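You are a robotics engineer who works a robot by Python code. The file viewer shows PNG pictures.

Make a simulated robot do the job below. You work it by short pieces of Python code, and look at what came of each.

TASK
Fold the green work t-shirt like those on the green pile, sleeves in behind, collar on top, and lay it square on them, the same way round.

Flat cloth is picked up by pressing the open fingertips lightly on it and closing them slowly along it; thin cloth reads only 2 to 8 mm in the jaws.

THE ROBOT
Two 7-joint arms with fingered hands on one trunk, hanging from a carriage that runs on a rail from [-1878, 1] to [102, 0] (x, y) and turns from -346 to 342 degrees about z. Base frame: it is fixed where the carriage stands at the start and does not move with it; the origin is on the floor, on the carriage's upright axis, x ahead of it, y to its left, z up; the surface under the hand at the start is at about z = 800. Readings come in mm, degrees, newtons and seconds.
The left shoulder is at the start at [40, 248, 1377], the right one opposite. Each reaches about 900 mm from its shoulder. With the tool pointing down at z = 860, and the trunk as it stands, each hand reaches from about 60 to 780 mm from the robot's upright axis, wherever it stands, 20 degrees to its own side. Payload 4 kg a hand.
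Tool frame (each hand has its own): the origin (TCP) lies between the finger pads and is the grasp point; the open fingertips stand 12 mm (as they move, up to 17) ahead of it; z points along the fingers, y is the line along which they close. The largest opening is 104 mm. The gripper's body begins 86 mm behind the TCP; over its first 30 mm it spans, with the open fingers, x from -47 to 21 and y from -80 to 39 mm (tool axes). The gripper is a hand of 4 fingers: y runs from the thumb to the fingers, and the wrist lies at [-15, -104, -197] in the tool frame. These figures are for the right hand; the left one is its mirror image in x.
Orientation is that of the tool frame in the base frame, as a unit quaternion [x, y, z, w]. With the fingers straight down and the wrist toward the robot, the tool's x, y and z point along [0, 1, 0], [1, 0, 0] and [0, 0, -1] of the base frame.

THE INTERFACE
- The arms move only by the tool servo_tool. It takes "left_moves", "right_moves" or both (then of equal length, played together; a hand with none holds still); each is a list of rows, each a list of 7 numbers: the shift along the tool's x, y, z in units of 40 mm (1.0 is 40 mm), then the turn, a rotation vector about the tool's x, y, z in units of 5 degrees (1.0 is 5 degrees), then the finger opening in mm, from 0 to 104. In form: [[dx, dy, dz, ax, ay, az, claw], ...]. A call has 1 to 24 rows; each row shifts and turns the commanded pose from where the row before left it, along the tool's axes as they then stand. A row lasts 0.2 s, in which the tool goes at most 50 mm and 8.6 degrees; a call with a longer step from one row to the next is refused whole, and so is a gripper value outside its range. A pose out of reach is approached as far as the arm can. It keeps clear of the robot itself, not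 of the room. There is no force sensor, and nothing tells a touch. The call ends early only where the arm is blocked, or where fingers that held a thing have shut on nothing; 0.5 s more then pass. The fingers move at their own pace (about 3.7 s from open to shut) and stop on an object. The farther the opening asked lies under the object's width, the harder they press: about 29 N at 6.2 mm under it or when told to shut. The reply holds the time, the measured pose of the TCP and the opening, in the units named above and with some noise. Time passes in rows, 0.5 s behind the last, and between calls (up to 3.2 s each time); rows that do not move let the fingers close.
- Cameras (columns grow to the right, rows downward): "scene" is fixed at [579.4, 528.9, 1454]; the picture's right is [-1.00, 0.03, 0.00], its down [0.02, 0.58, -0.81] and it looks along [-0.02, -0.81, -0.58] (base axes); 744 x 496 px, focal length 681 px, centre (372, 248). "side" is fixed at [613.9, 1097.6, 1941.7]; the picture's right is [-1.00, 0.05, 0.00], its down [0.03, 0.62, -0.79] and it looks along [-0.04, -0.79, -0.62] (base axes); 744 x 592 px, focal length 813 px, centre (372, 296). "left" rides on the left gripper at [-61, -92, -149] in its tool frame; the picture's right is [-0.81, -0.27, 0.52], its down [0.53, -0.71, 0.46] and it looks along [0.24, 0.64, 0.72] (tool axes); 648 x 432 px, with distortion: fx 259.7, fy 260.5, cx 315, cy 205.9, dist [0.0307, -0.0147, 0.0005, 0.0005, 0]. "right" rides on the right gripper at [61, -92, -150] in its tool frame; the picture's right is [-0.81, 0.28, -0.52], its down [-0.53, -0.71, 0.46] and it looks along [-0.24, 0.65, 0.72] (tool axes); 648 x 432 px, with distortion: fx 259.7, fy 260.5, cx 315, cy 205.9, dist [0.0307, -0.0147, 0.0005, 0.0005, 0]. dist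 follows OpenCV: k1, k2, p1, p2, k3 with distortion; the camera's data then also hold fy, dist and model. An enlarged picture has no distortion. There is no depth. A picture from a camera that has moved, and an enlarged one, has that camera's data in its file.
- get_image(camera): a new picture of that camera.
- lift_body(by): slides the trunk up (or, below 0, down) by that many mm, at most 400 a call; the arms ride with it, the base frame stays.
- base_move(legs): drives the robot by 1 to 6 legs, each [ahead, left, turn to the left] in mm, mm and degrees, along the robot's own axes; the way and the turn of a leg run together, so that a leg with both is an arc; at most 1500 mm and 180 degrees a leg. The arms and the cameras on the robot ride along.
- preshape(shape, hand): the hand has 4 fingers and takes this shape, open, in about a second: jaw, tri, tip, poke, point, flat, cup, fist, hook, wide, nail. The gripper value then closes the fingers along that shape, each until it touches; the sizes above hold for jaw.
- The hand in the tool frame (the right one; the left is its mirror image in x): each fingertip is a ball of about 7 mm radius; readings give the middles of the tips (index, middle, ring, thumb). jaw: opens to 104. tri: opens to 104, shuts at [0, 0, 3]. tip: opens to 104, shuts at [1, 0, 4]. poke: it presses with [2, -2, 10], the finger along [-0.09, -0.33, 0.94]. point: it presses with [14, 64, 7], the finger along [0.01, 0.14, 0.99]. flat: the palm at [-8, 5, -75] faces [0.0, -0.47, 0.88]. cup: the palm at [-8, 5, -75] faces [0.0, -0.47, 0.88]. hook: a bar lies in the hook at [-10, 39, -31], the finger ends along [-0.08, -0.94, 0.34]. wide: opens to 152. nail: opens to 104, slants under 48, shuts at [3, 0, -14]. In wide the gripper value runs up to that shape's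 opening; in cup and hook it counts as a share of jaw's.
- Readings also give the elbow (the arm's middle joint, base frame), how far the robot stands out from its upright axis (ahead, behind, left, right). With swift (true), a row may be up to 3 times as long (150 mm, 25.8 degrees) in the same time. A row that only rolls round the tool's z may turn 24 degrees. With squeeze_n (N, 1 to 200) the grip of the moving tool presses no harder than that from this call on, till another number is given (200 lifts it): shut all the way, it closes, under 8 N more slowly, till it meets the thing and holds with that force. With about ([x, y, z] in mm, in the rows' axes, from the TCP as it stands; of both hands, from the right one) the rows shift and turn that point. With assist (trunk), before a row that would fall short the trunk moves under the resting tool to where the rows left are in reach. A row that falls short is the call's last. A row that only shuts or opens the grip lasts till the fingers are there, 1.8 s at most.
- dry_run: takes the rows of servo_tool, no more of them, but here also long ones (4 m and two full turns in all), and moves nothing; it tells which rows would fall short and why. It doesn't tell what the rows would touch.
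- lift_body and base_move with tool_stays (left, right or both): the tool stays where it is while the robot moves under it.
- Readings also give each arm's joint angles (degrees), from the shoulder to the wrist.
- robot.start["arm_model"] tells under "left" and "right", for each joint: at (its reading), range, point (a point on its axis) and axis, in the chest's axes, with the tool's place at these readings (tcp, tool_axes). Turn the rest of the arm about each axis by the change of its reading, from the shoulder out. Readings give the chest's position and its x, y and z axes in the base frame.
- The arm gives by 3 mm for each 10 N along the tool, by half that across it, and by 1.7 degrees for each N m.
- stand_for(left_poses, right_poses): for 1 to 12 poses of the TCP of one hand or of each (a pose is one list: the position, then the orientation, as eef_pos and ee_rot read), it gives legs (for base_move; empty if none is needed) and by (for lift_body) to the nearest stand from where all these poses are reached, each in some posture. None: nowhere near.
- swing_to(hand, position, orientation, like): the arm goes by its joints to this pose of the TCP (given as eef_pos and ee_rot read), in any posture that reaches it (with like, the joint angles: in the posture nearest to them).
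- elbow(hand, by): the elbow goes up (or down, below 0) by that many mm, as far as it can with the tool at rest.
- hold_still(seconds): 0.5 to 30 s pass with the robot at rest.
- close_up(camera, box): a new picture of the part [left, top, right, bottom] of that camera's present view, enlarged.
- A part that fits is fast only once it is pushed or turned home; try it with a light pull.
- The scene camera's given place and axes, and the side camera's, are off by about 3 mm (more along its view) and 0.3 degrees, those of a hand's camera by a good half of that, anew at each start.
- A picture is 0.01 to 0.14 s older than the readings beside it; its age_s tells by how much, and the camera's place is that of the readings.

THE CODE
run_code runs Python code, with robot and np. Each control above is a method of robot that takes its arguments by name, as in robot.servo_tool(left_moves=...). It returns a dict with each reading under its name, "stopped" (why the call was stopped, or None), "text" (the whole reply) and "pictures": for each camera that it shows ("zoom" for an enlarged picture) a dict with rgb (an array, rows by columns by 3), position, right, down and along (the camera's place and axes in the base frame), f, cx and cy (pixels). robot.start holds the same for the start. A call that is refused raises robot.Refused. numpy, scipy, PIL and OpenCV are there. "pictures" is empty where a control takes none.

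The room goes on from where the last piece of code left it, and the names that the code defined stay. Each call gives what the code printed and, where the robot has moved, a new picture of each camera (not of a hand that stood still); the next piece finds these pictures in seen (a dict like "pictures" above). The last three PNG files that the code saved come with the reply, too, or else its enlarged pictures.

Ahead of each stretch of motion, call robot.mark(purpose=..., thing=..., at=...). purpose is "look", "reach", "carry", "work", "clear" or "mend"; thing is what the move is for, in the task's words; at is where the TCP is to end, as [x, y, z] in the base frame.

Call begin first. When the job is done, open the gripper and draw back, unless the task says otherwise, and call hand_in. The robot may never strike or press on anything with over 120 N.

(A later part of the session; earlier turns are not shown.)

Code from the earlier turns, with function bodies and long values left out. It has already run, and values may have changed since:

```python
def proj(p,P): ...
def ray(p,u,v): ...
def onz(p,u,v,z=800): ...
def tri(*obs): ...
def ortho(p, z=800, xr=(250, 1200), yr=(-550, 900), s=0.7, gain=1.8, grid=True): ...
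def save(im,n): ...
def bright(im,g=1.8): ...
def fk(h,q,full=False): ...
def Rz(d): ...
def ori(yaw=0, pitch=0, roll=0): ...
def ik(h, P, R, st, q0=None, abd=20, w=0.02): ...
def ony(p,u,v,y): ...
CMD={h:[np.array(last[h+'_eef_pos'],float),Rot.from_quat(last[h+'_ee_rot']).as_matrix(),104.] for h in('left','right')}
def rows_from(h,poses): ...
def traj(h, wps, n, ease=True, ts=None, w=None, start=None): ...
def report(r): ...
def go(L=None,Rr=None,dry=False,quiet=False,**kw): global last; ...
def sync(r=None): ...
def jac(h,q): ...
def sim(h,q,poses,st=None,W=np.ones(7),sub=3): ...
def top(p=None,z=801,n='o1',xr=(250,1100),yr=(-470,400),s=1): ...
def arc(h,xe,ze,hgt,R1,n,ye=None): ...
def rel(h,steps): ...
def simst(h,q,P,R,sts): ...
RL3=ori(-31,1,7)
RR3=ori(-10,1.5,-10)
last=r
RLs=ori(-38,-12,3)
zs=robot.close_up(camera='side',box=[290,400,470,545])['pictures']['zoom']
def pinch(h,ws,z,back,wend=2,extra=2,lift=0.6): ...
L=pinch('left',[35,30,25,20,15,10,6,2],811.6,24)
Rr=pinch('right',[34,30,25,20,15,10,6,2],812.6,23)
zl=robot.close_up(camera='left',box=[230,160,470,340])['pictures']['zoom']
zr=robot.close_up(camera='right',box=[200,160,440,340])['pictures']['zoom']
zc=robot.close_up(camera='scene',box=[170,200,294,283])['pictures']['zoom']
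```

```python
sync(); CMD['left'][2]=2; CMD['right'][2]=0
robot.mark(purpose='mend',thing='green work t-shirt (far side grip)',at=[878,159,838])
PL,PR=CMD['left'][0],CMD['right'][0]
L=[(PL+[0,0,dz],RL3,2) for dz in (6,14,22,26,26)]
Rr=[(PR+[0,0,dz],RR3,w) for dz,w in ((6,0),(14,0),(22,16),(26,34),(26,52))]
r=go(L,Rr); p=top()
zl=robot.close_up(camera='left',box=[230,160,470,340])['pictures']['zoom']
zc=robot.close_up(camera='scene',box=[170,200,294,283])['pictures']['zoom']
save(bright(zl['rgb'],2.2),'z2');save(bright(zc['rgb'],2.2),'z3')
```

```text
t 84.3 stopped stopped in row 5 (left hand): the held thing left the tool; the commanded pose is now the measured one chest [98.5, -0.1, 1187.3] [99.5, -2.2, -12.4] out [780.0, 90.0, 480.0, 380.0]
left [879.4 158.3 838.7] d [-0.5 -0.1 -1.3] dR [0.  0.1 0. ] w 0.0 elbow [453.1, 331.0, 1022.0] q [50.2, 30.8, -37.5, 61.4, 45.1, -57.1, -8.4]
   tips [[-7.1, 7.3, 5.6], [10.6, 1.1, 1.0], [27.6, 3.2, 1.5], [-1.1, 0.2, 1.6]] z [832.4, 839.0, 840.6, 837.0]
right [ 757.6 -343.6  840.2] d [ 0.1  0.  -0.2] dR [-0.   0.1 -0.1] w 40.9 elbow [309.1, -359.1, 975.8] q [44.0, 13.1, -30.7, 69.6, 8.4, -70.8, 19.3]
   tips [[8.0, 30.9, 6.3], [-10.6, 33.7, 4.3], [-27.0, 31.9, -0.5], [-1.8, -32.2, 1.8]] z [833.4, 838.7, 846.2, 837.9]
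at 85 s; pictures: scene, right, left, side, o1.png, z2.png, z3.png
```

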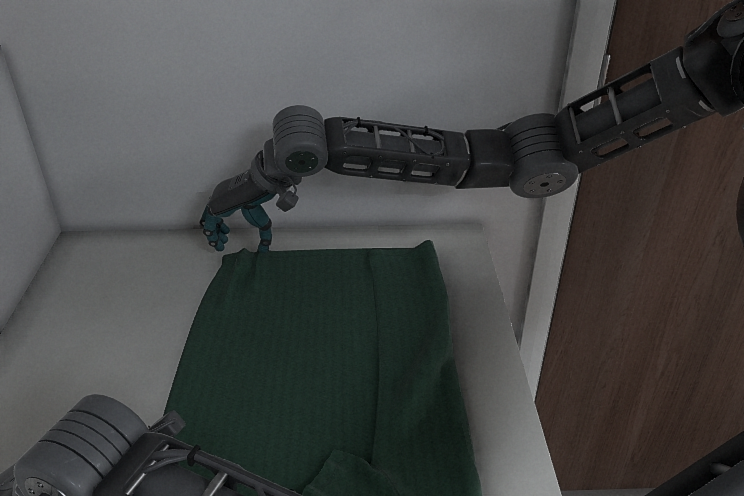

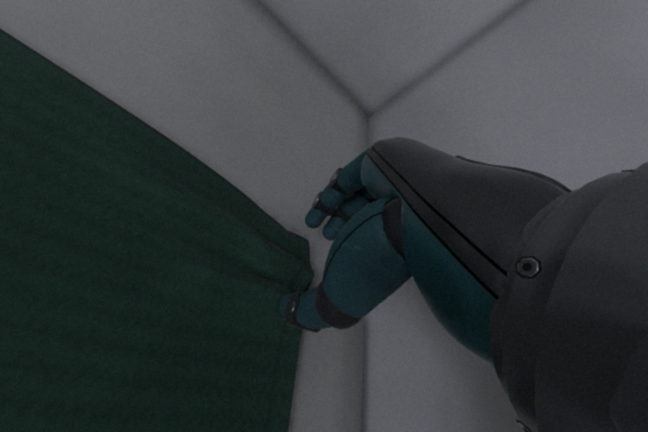

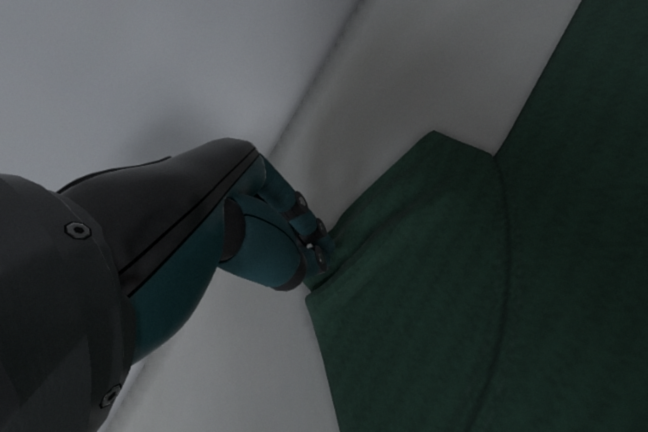

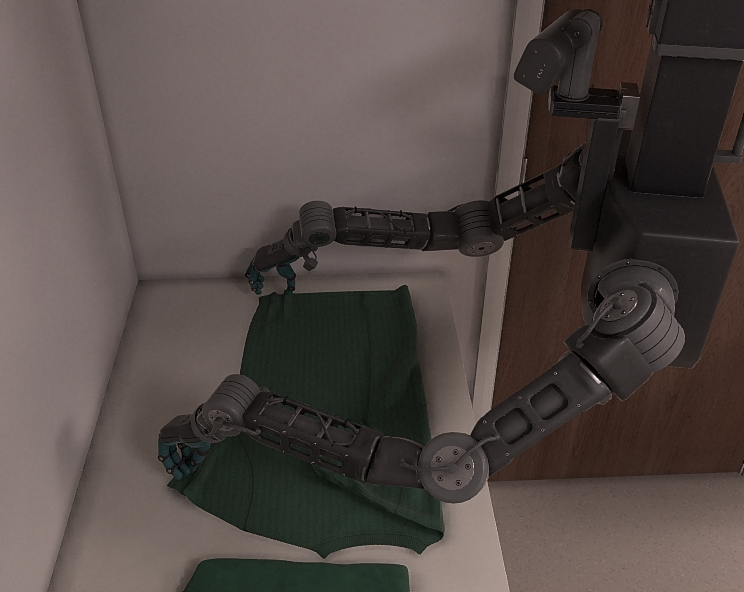

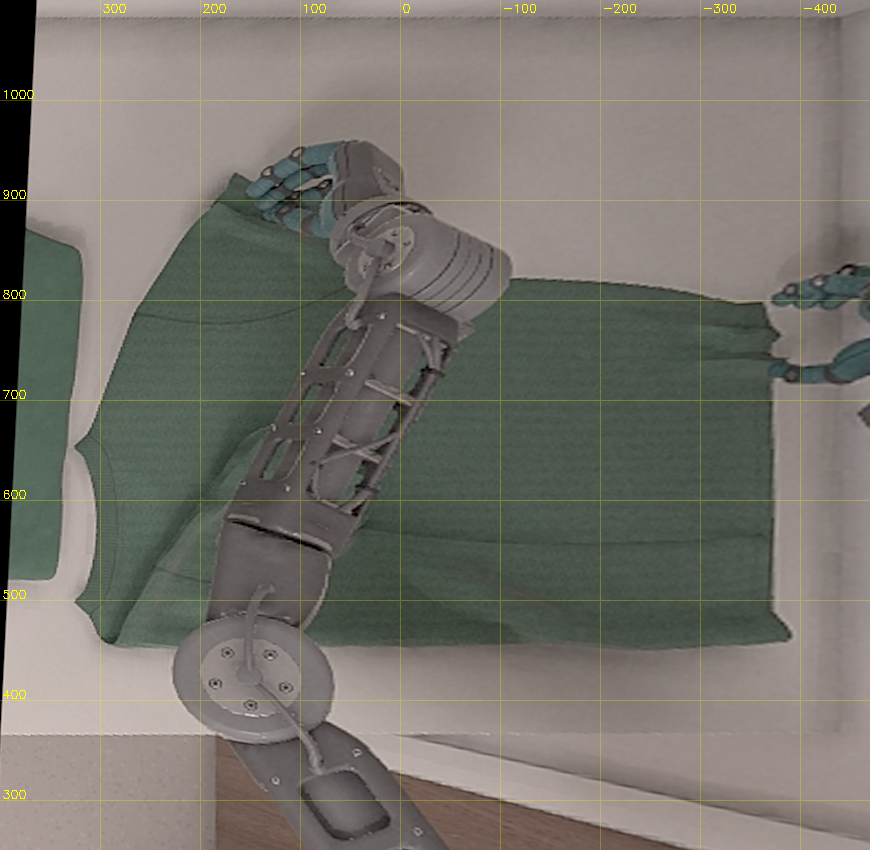

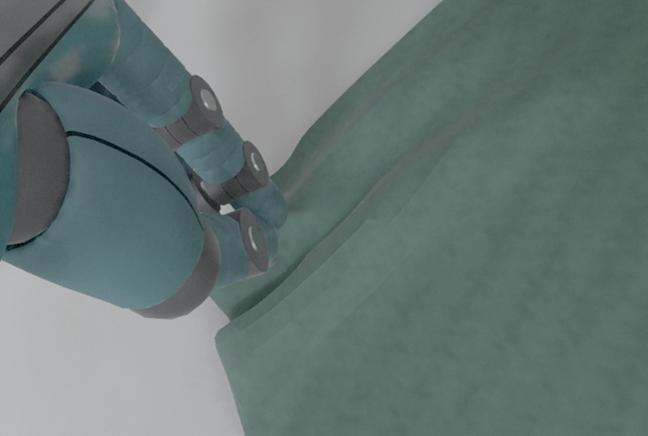

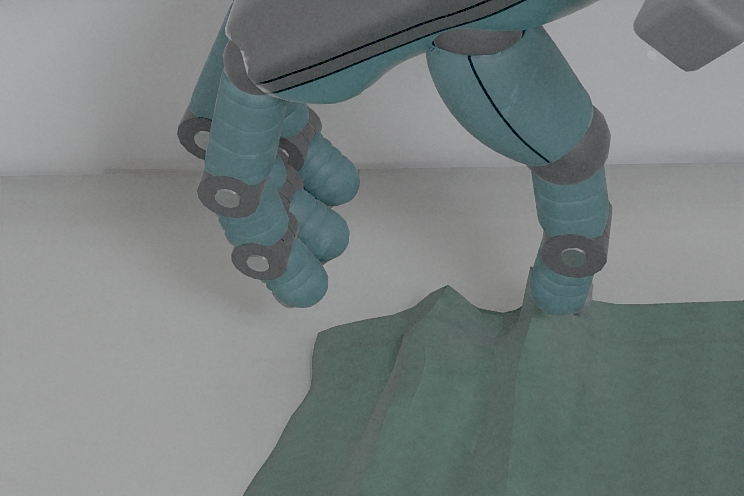

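```python
sync(); CMD['left'][2]=2; CMD['right'][2]=52
pl=robot.get_image(camera='left')['pictures']['left']; pr=robot.get_image(camera='right')['pictures']['right']
save(ortho(pl,z=803,xr=(760,960),yr=(-20,260),s=3,gain=2.3),'o1'); save(ortho(pr,z=803,xr=(660,860),yr=(-420,-200),s=3,gain=2.3),'o2')
zs=robot.close_up(camera='side',box=[140,420,264,519])['pictures']['zoom'];save(bright(zs['rgb'],2),'z1')
```

```text
at 85 s; pictures: o1.png, o2.png, z1.png
```

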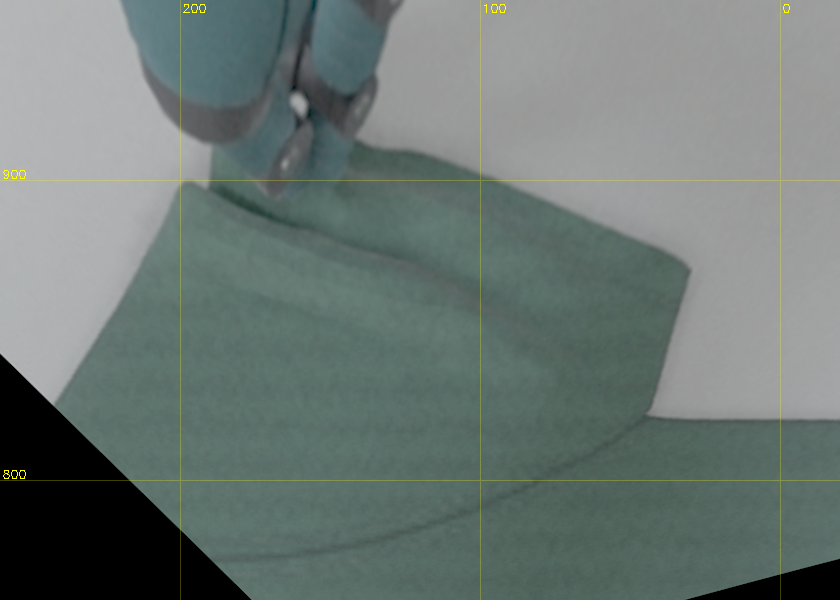

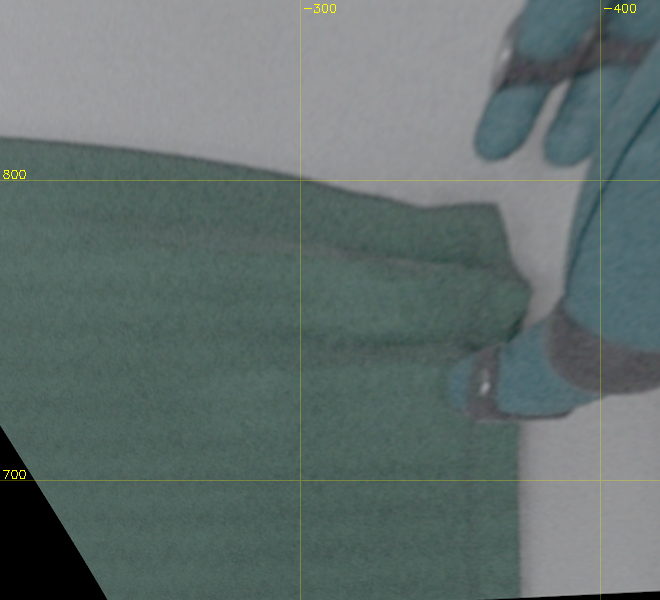

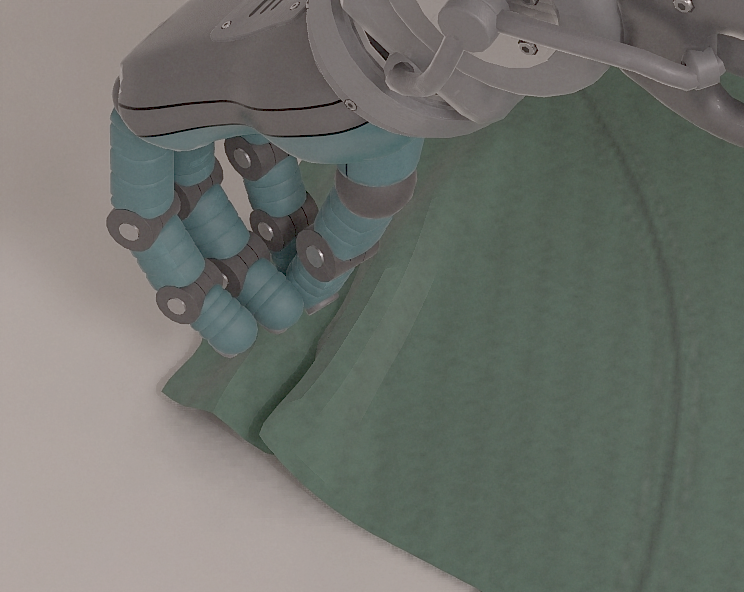

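```python
RL3=ori(-25,4,4); RR3=ori(-8,4,-6)
L=traj('left',[((874,154,836),RL3),((873,153,822),RL3),((873,153,811),RL3)],7,ts=[0.5,0.78,1],w=35)
Rr=traj('right',[((763,-347,836),RR3),((764,-348,822),RR3),((764,-348,811.5),RR3)],7,ts=[0.5,0.78,1],w=30)
r=go(L,Rr)
zc0=robot.close_up(camera='scene',box=[190,205,290,272])['pictures']['zoom']
L=[(np.array([873,153,811.]),ori(-25,p_,4),w) for p_,w in ((4.5,30),(5,25),(5.5,20),(6,15))]
Rr=[(np.array([764,-348,811.5]),ori(-8,p_,-6),w) for p_,w in ((4.5,26),(5,22),(5.5,18),(6,14))]
r=go(L,Rr)
zs=robot.close_up(camera='side',box=[140,420,264,519])['pictures']['zoom'];save(bright(zs['rgb'],2),'z1')
zc=robot.close_up(camera='scene',box=[190,205,290,272])['pictures']['zoom']
save(bright(zc0['rgb'],2.2),'z2');save(bright(zc['rgb'],2.2),'z3')
```

```text
t 86.8 stopped None chest [98.9, -0.1, 1187.5] [99.5, -2.2, -12.4] out [790.0, 90.0, 480.0, 380.0]
left [874.  152.9 813.7] d [ 1.  -0.1  2.7] dR [0.2 0.1 0. ] w 36.8 elbow [438.9, 334.0, 1003.9] q [45.5, 30.7, -36.1, 63.7, 41.0, -52.6, 0.4]
   tips [[-6.1, 24.5, 3.4], [11.0, 25.4, 3.3], [27.9, 24.9, -0.5], [1.4, -26.5, 3.2]] z [811.5, 812.9, 817.8, 808.8]
right [ 765.5 -348.   814.7] d [1.5 0.  3.2] dR [ 0.1 -0.2 -0.1] w 30.3 elbow [299.0, -361.1, 968.0] q [41.7, 13.7, -28.8, 67.4, 11.7, -62.4, 17.2]
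   tips [[6.0, 21.4, 4.0], [-10.6, 21.8, 4.0], [-26.8, 22.8, 0.0], [-1.2, -21.9, 2.5]] z [811.7, 813.4, 819.1, 810.8]
t 88.1 stopped None chest [98.6, -0.2, 1187.3] [99.5, -2.2, -12.4] out [780.0, 90.0, 480.0, 390.0]
left [873.5 153.1 811.6] d [0.5 0.1 0.6] dR [-0.1  0.   0. ] w 10.7 elbow [434.0, 339.3, 998.9] q [44.0, 31.4, -35.5, 65.2, 40.7, -50.3, 0.9]
   tips [[-5.4, 12.8, 4.1], [10.8, 10.3, 2.1], [28.2, 9.9, -0.4], [-2.3, -1.3, -1.4]] z [808.5, 811.3, 814.9, 812.7]
right [ 764.5 -348.1  812.3] d [ 0.5 -0.1  0.8] dR [ 0.3 -0.1  0. ] w 11.5 elbow [291.9, -362.9, 962.0] q [40.2, 14.3, -28.7, 69.0, 10.8, -60.6, 18.1]
   tips [[5.7, 12.4, 2.4], [-11.1, 11.3, 3.3], [-26.5, 9.4, -0.2], [0.6, -4.3, -1.2]] z [810.7, 811.3, 816.1, 813.0]
at 89 s; pictures: scene, right, left, side, z1.png, z2.png, z3.png
```

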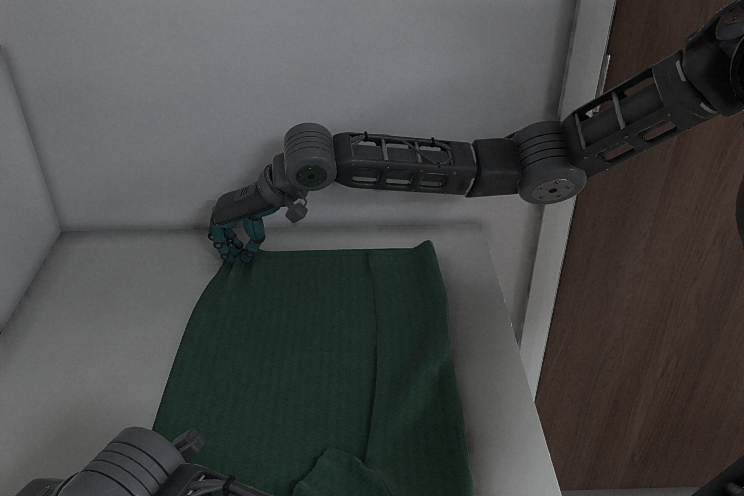

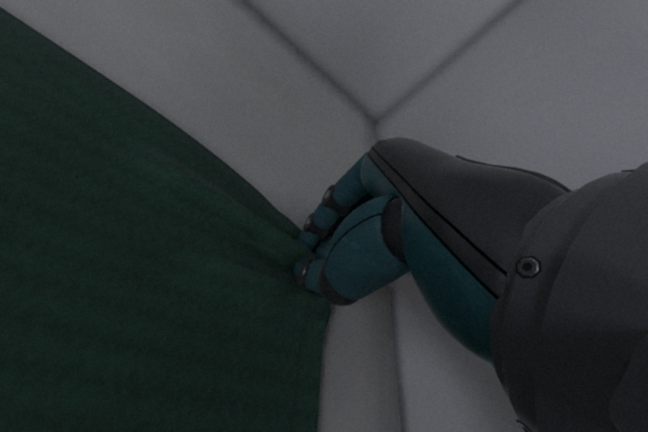

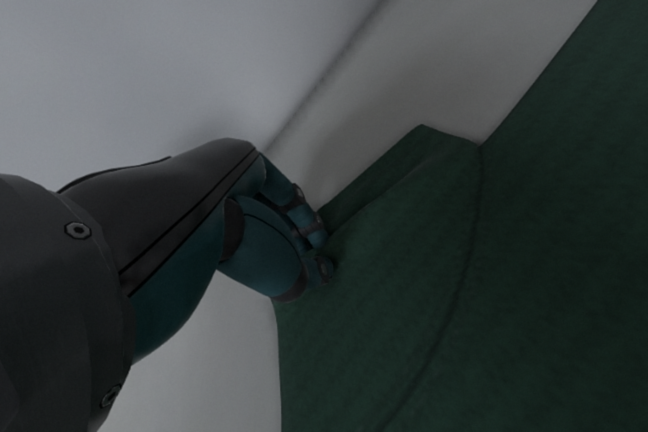

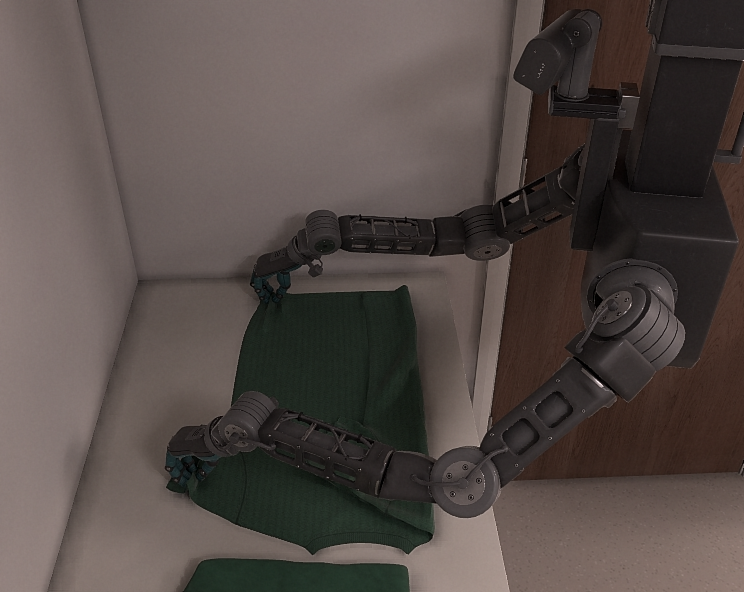

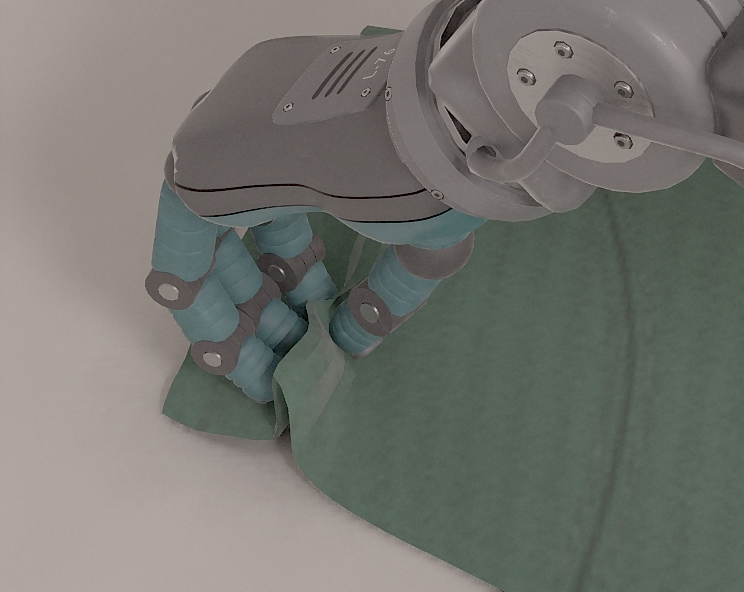

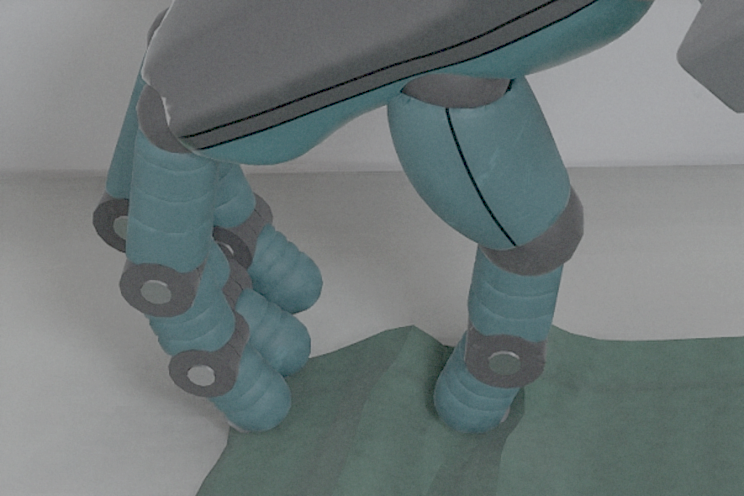

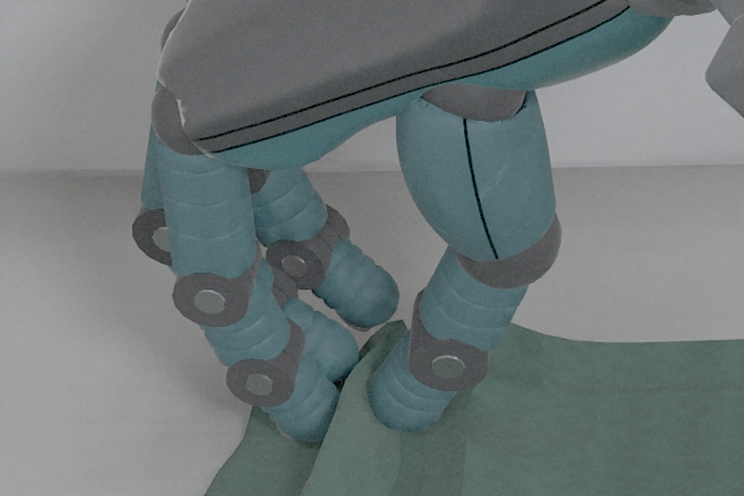

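```python
L=[(np.array([873,153,811.]),ori(-25,p_,4),w) for p_,w in ((7,10),(8,5),(8,5))]
Rr=[(np.array([764,-348,811.5]),ori(-8,p_,-6),w) for p_,w in ((7,10),(8,5),(8,5))]
r=go(L,Rr)
zc0=robot.close_up(camera='scene',box=[190,205,290,272])['pictures']['zoom']
zs=robot.close_up(camera='side',box=[140,420,264,519])['pictures']['zoom'];save(bright(zs['rgb'],2),'z1')
save(bright(zc0['rgb'],2.2),'z2')
```

```text
t 90.3 stopped None chest [98.9, -0.0, 1187.3] [99.5, -2.2, -12.4] out [770.0, 90.0, 480.0, 390.0]
left [873.1 153.4 812. ] d [0.1 0.4 1. ] dR [ 0.3  0.  -0.1] w 5.4 elbow [429.0, 344.1, 995.0] q [42.5, 32.1, -35.1, 67.0, 39.7, -48.5, 1.8]
   tips [[-6.6, 9.7, 3.2], [11.2, 7.9, 2.8], [28.4, 5.0, 0.4], [-0.1, -5.3, 2.4]] z [809.7, 811.1, 814.4, 808.9]
right [ 764.4 -347.5  813.3] d [0.4 0.5 1.8] dR [ 0.3 -0.2  0.1] w 5.5 elbow [285.9, -363.9, 957.1] q [38.7, 14.8, -28.6, 70.8, 9.6, -58.9, 19.1]
   tips [[5.9, 8.4, 4.0], [-11.3, 9.3, 3.0], [-26.8, 4.3, -0.1], [0.3, -6.3, 1.4]] z [810.0, 812.8, 816.6, 811.0]
at 90 s; pictures: scene, right, left, side, z1.png, z2.png
```

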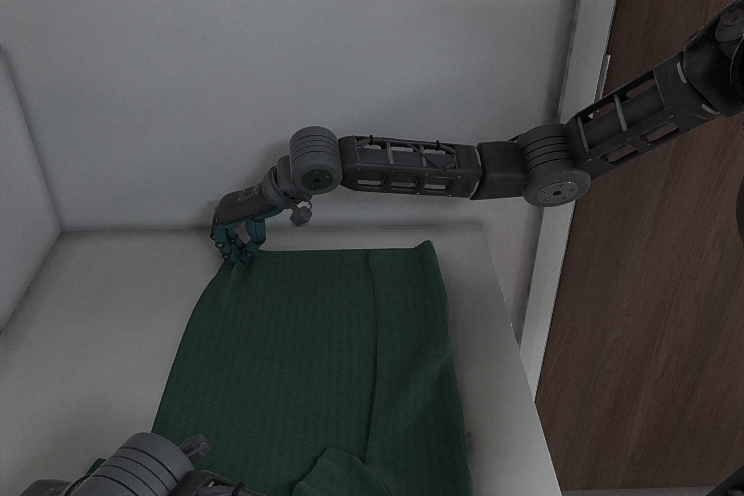

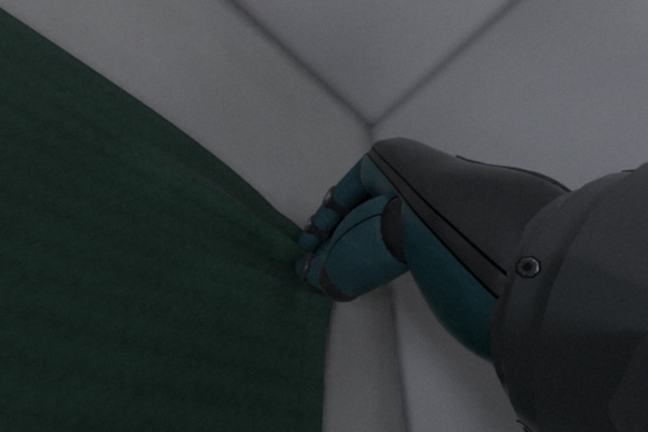

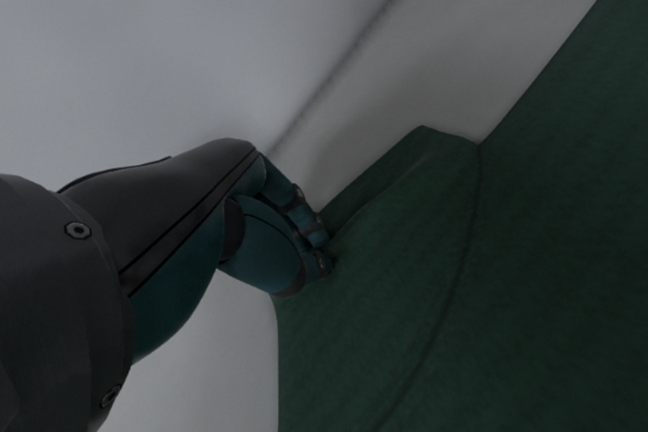

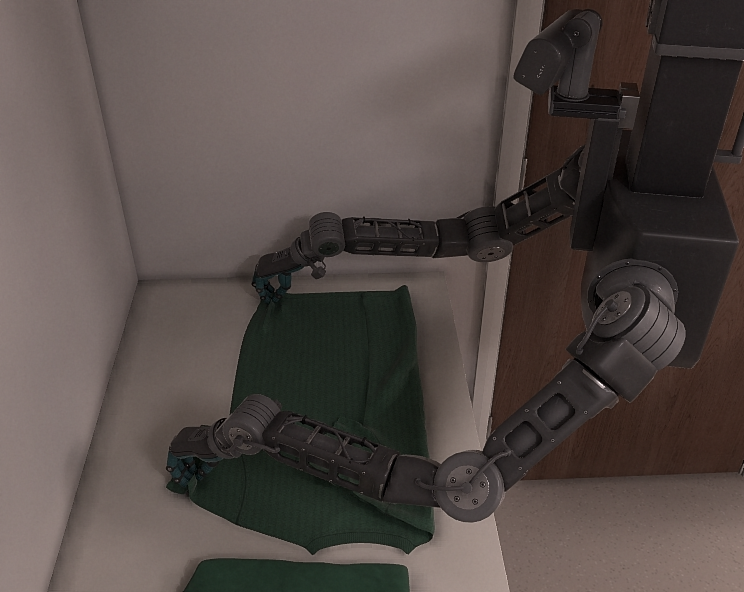

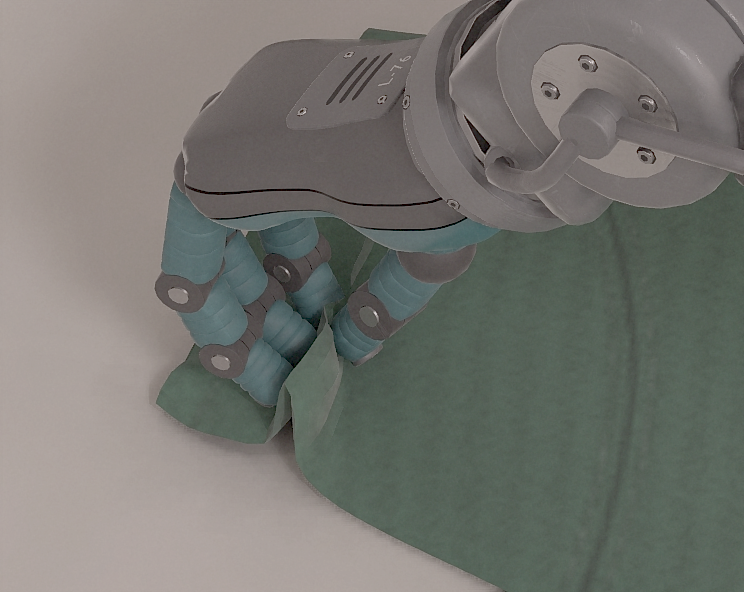

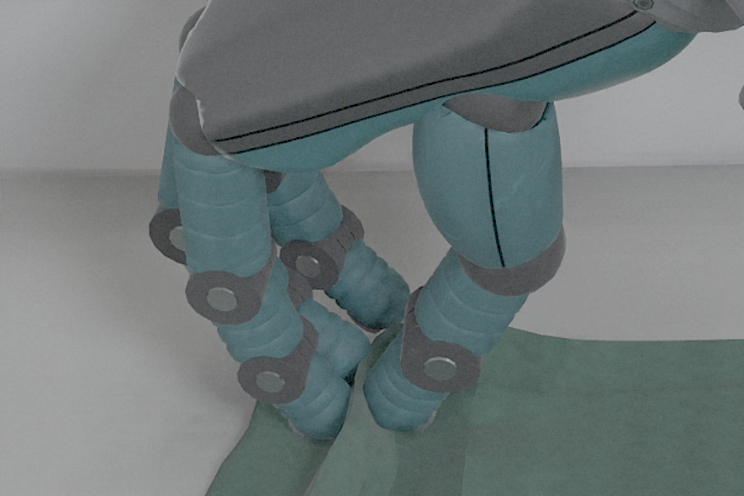

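```python
RLa=ori(-25,8,4); RRa=ori(-8,8,-6)
L=[(np.array([873,153,812.]),RLa,1.5)]*3; Rr=[(np.array([764,-348,813.]),RRa,1.5)]*3
r=go(L,Rr,squeeze_n=8)
robot.mark(purpose='work',thing='green work t-shirt (fold far side in)',at=[600,150,835])
L=traj('left',[((871,153,836),RLa)],3); Rr=traj('right',[((763,-348,828),RRa)],3)
r=go(L,Rr)
zc0=robot.close_up(camera='scene',box=[190,195,290,262])['pictures']['zoom']
zs=robot.close_up(camera='side',box=[140,410,264,509])['pictures']['zoom'];save(bright(zs['rgb'],2),'z1')
save(bright(zc0['rgb'],2.2),'z2');p=top()
```

```text
t 91.2 stopped None chest [98.9, -0.2, 1187.3] [99.5, -2.2, -12.4] out [770.0, 90.0, 480.0, 390.0]
left [873.1 152.9 812.3] d [ 0.1 -0.1  0.3] dR [ 0.2 -0.  -0.1] w 3.8 elbow [429.0, 344.1, 995.0] q [42.5, 32.1, -35.1, 67.0, 39.8, -48.6, 1.8]
   tips [[-6.8, 10.2, 4.0], [11.1, 8.2, 4.3], [27.7, 3.9, 0.4], [-0.7, -6.3, 1.4]] z [809.3, 810.0, 814.4, 810.0]
right [ 764.7 -347.8  814.3] d [0.7 0.2 1.3] dR [ 0.3 -0.2  0.1] w 3.4 elbow [286.0, -365.1, 957.3] q [38.8, 14.8, -28.6, 71.0, 9.6, -59.1, 19.1]
   tips [[5.8, 8.1, 4.6], [-10.6, 8.8, 3.8], [-27.3, 3.2, -0.1], [-0.5, -6.6, 1.4]] z [810.3, 812.8, 817.5, 812.0]
t 92.3 stopped None chest [98.3, -0.0, 1187.3] [99.5, -2.2, -12.4] out [770.0, 90.0, 490.0, 390.0]
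left [870.5 153.3 835.5] d [-0.5  0.3 -0.5] dR [ 0.2 -0.   0.1] w 3.8 elbow [429.9, 349.9, 999.7] q [43.1, 33.3, -34.5, 70.2, 39.9, -51.6, 2.9]
   tips [[-6.7, 9.1, 4.0], [11.1, 8.2, 4.3], [27.7, 3.9, 0.4], [-0.7, -6.3, 1.4]] z [832.3, 833.2, 837.6, 833.2]
right [ 762.7 -347.9  827.8] d [-0.3  0.1 -0.2] dR [ 0.2 -0.1  0.1] w 3.8 elbow [287.0, -367.0, 959.0] q [39.1, 15.2, -28.2, 72.8, 10.1, -61.1, 18.8]
   tips [[5.8, 8.1, 4.6], [-10.6, 8.8, 3.8], [-27.3, 3.2, -0.1], [-0.5, -6.6, 1.4]] z [823.8, 826.3, 831.1, 825.5]
at 93 s; pictures: scene, right, left, side, z1.png, z2.png, o1.png
```

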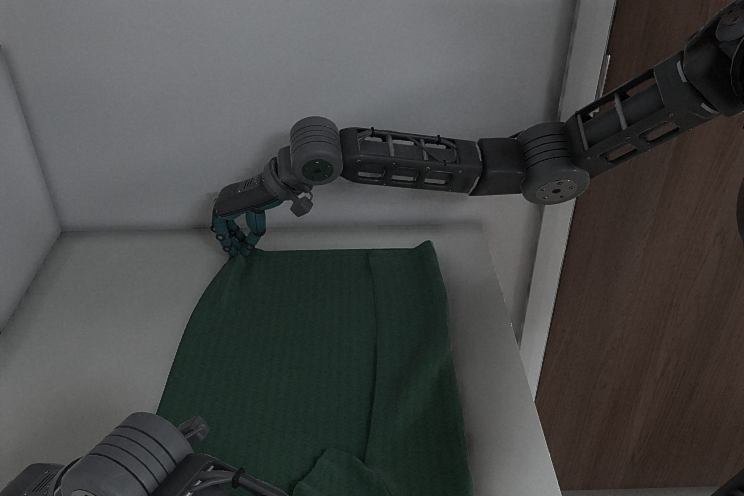

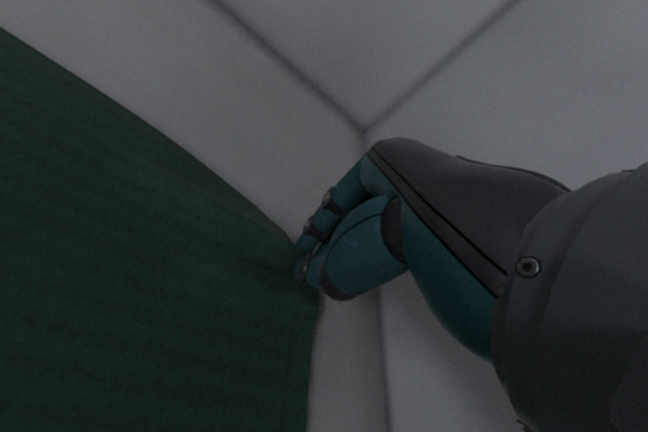

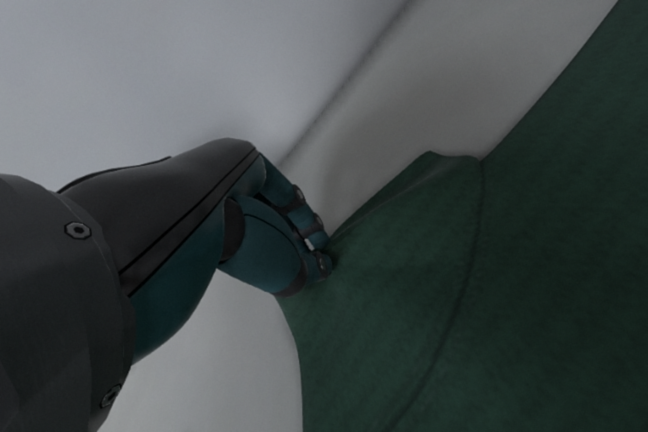

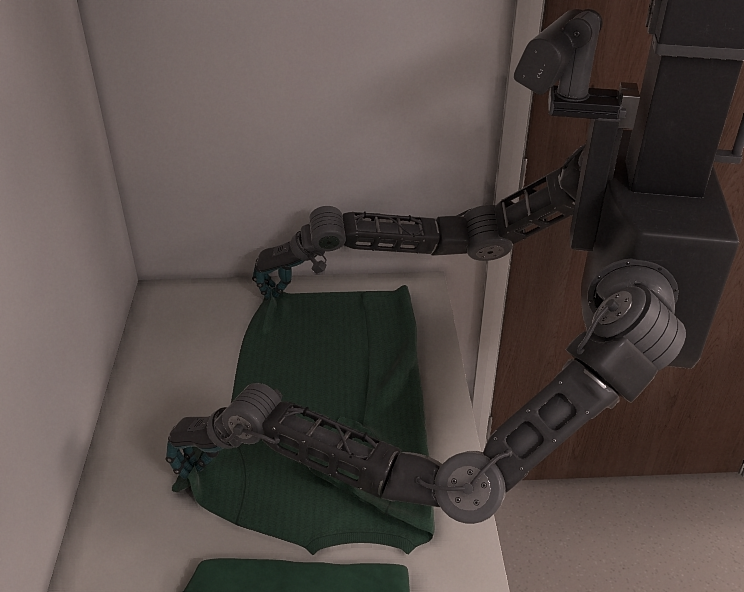

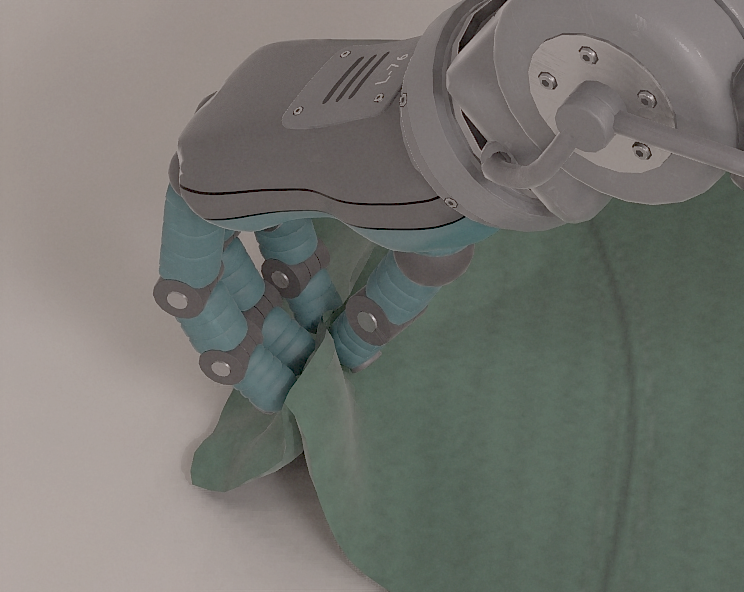

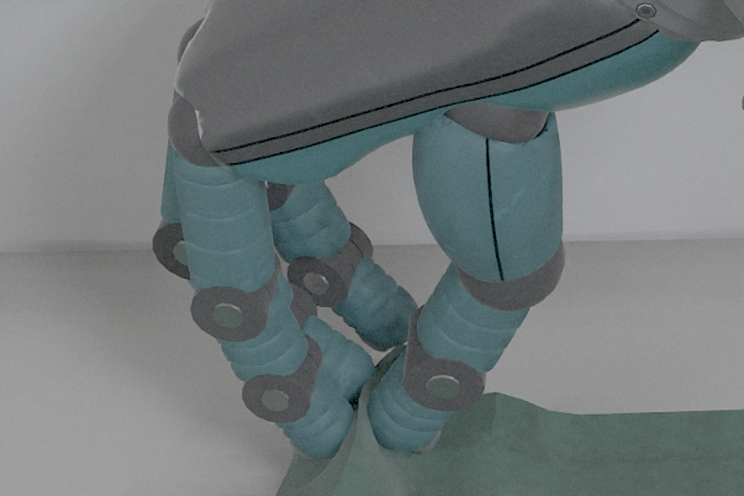

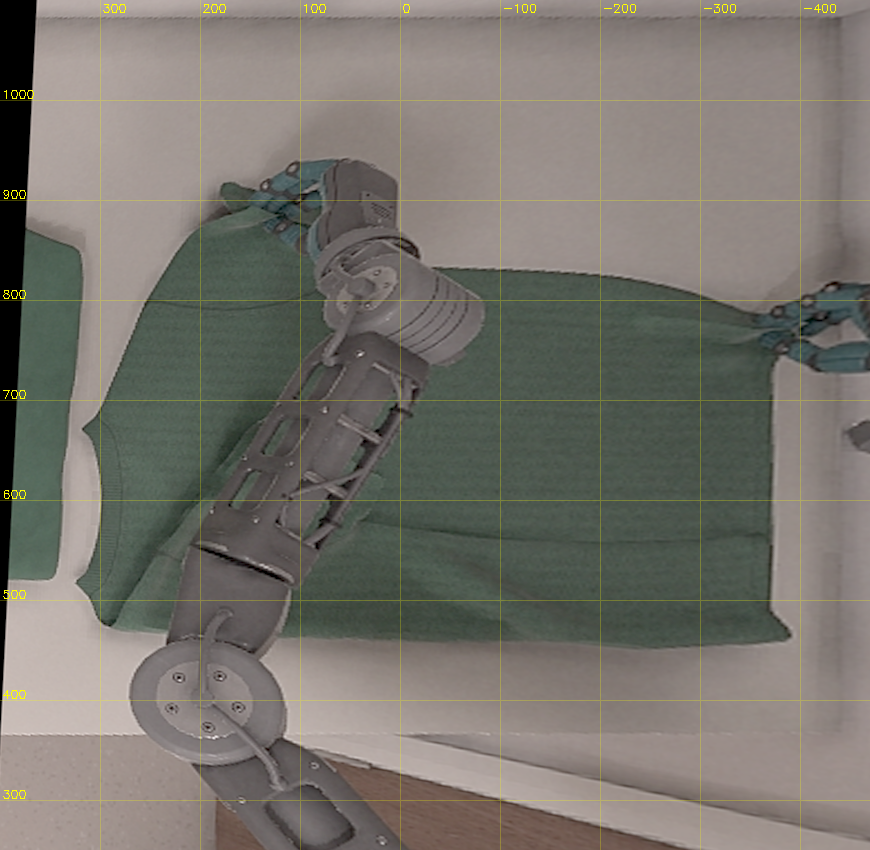

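```python
L=arc('left',607,836,105,ori(-20,30,4),16,ye=158); Rr=arc('right',697,826,24,ori(-12,26,-8),16,ye=-349)
o=sim('right',last['right_joint angles'],Rr); print(o[-1],min(x[1][1] for x in o))
o=sim('left',last['left_joint angles'],L); print(o[-1])
go(L,Rr,dry=True)
```

```text
(array([ 18.5,  20.7, -26.4,  96.1, -12.9, -52. ,  36.2]), array([ 183., -377.,  904.]), array([ 523., -299.,  958.]), 0.0) -384.0
(array([-22.9,  47.4, -11.4, 131.8, -13.8, -39.8,  52.2]), array([183., 476., 969.]), array([429., 224., 955.]), 0.0)
left_moves max step 33.0 1.8
right_moves max step 8.3 1.5
every row is in reach
left fingertips at the last pose, as now bent (base frame): [[614.0, 149.0, 837.0], [619.0, 166.0, 837.0], [619.0, 184.0, 840.0], [603.0, 160.0, 831.0]]
right fingertips at the last pose, as now bent (base frame): [[707.0, -346.0, 825.0], [703.0, -362.0, 828.0], [692.0, -375.0, 831.0], [692.0, -348.0, 821.0]]
at 93 s; pictures: scene, side
```

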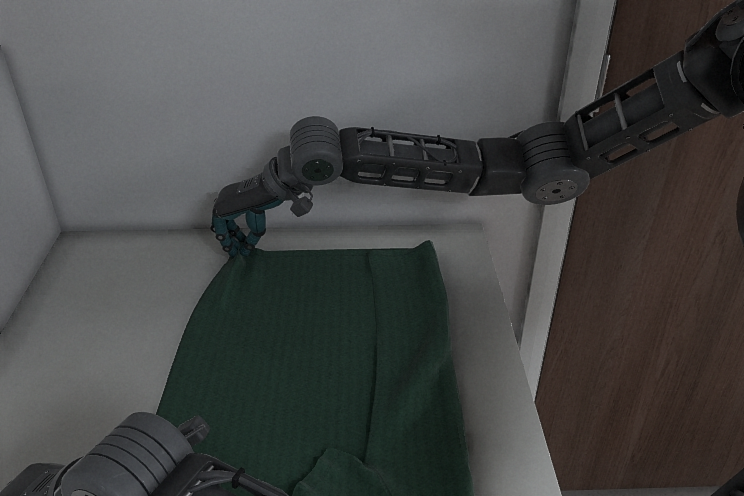

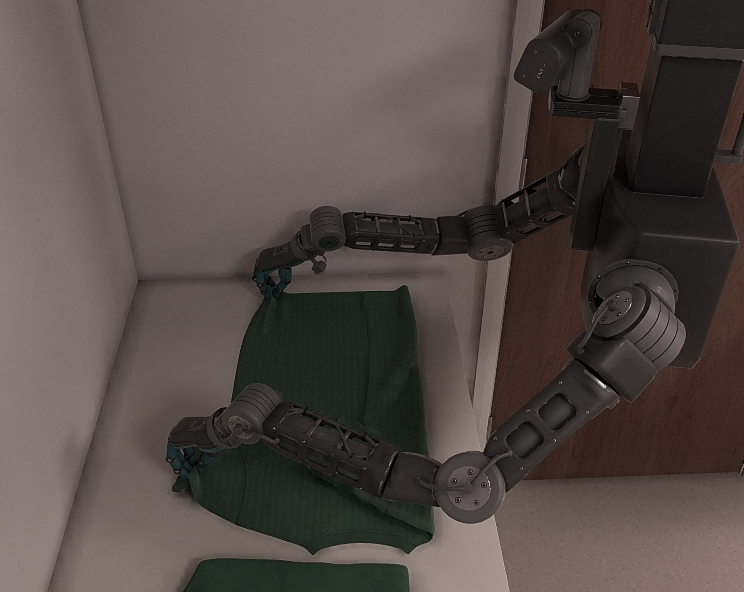

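```python
r=robot.elbow(hand='right',by=-22); last=r; report(r)
o=sim('right',last['right_joint angles'],Rr); print(o[-1],min(x[1][1] for x in o))
```

```text
t 93.4 stopped None chest [98.4, 0.1, 1187.3] [99.5, -2.2, -12.4] out [770.0, 90.0, 490.0, 340.0]
left [870.7 153.2 835.6] d [-0.3  0.2 -0.4] dR [ 0.2  0.1 -0.1] w 3.8 elbow [429.9, 349.9, 999.7] q [43.2, 33.2, -34.5, 70.1, 39.9, -51.7, 2.8]
   tips [[-6.7, 9.1, 4.0], [11.1, 8.2, 4.3], [27.7, 3.9, 0.4], [-0.7, -6.3, 1.4]] z [832.4, 833.3, 837.7, 833.3]
right [ 763.  -347.3  827.9] d [ 0.   0.7 -0.1] dR [0.3 0.  0.1] w 3.8 elbow [287.1, -325.0, 941.9] q [35.7, 6.6, -15.7, 72.7, 2.5, -62.0, 9.0]
   tips [[5.8, 8.1, 4.6], [-10.6, 8.8, 3.8], [-27.3, 3.2, -0.1], [-0.5, -6.6, 1.4]] z [823.9, 826.4, 831.1, 825.7]
(array([ 14. ,   9.1, -14.9,  96.1, -14.9, -49.2,  21.7]), array([ 179., -317.,  882.]), array([ 523., -299.,  958.]), 0.0) -327.0
at 94 s; pictures: scene, side
```

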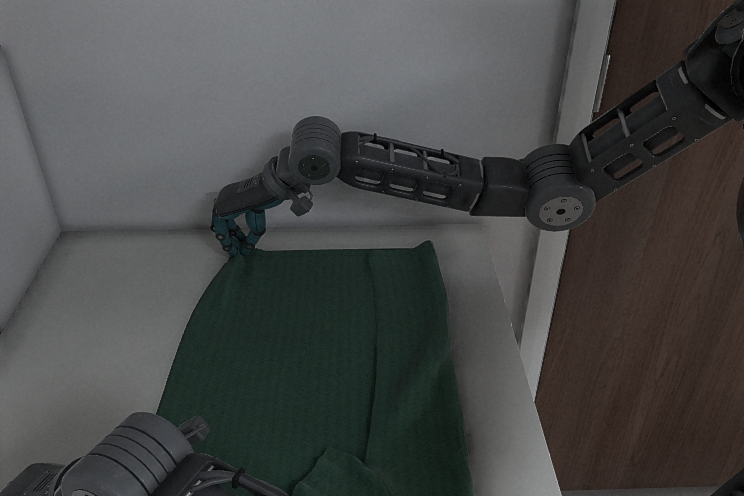

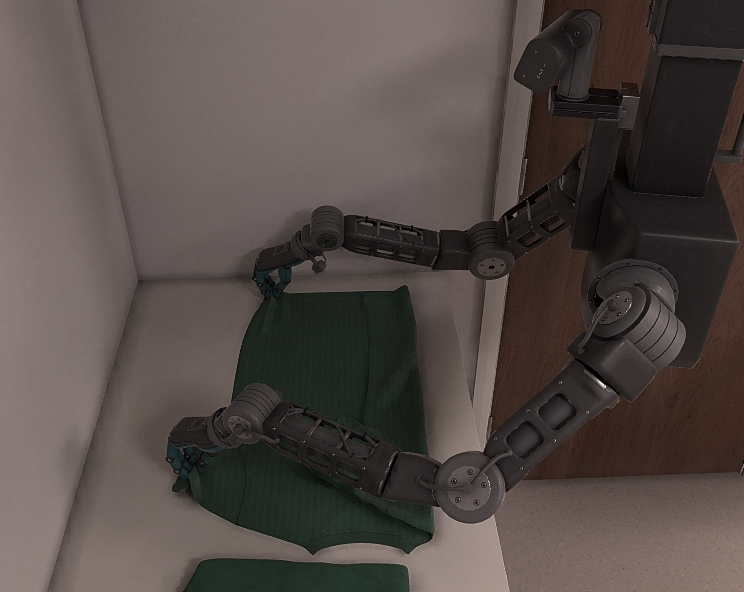

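```python
L=arc('left',617,838,103,ori(-20,30,4),16,ye=158); Rr=arc('right',701,827,26,ori(-12,26,-8),16,ye=-349)
r=go(L,Rr); p=top()
pc=robot.get_image(camera='scene')['pictures']['scene']
save(ortho(pc,z=810,xr=(380,900),yr=(-420,150),s=1.3),'o3')
```

```text
t 97.4 stopped None chest [98.8, 0.0, 1188.3] [99.5, -2.2, -12.4] out [700.0, 90.0, 560.0, 390.0]
left [617.3 158.9 838.3] d [0.3 0.9 0.3] dR [ 0.   0.1 -0.2] w 3.8 elbow [186.7, 471.0, 964.2] q [-20.7, 46.5, -11.5, 130.3, -10.8, -39.4, 49.1]
   tips [[-6.7, 9.1, 4.0], [11.1, 8.2, 4.3], [27.7, 3.9, 0.4], [-0.7, -6.3, 1.4]] z [839.0, 839.3, 841.6, 833.9]
right [ 700.9 -348.8  826.7] d [-0.1  0.2 -0.3] dR [ 0.1 -0.1 -0. ] w 3.6 elbow [183.0, -349.8, 893.9] q [16.4, 15.5, -20.8, 95.6, -13.9, -50.4, 29.7]
   tips [[5.8, 8.1, 4.6], [-10.6, 8.8, 3.8], [-27.3, 3.2, -0.1], [-0.5, -6.6, 1.4]] z [825.4, 828.5, 831.6, 822.6]
at 98 s; pictures: scene, right, left, side, o1.png, o3.png
```

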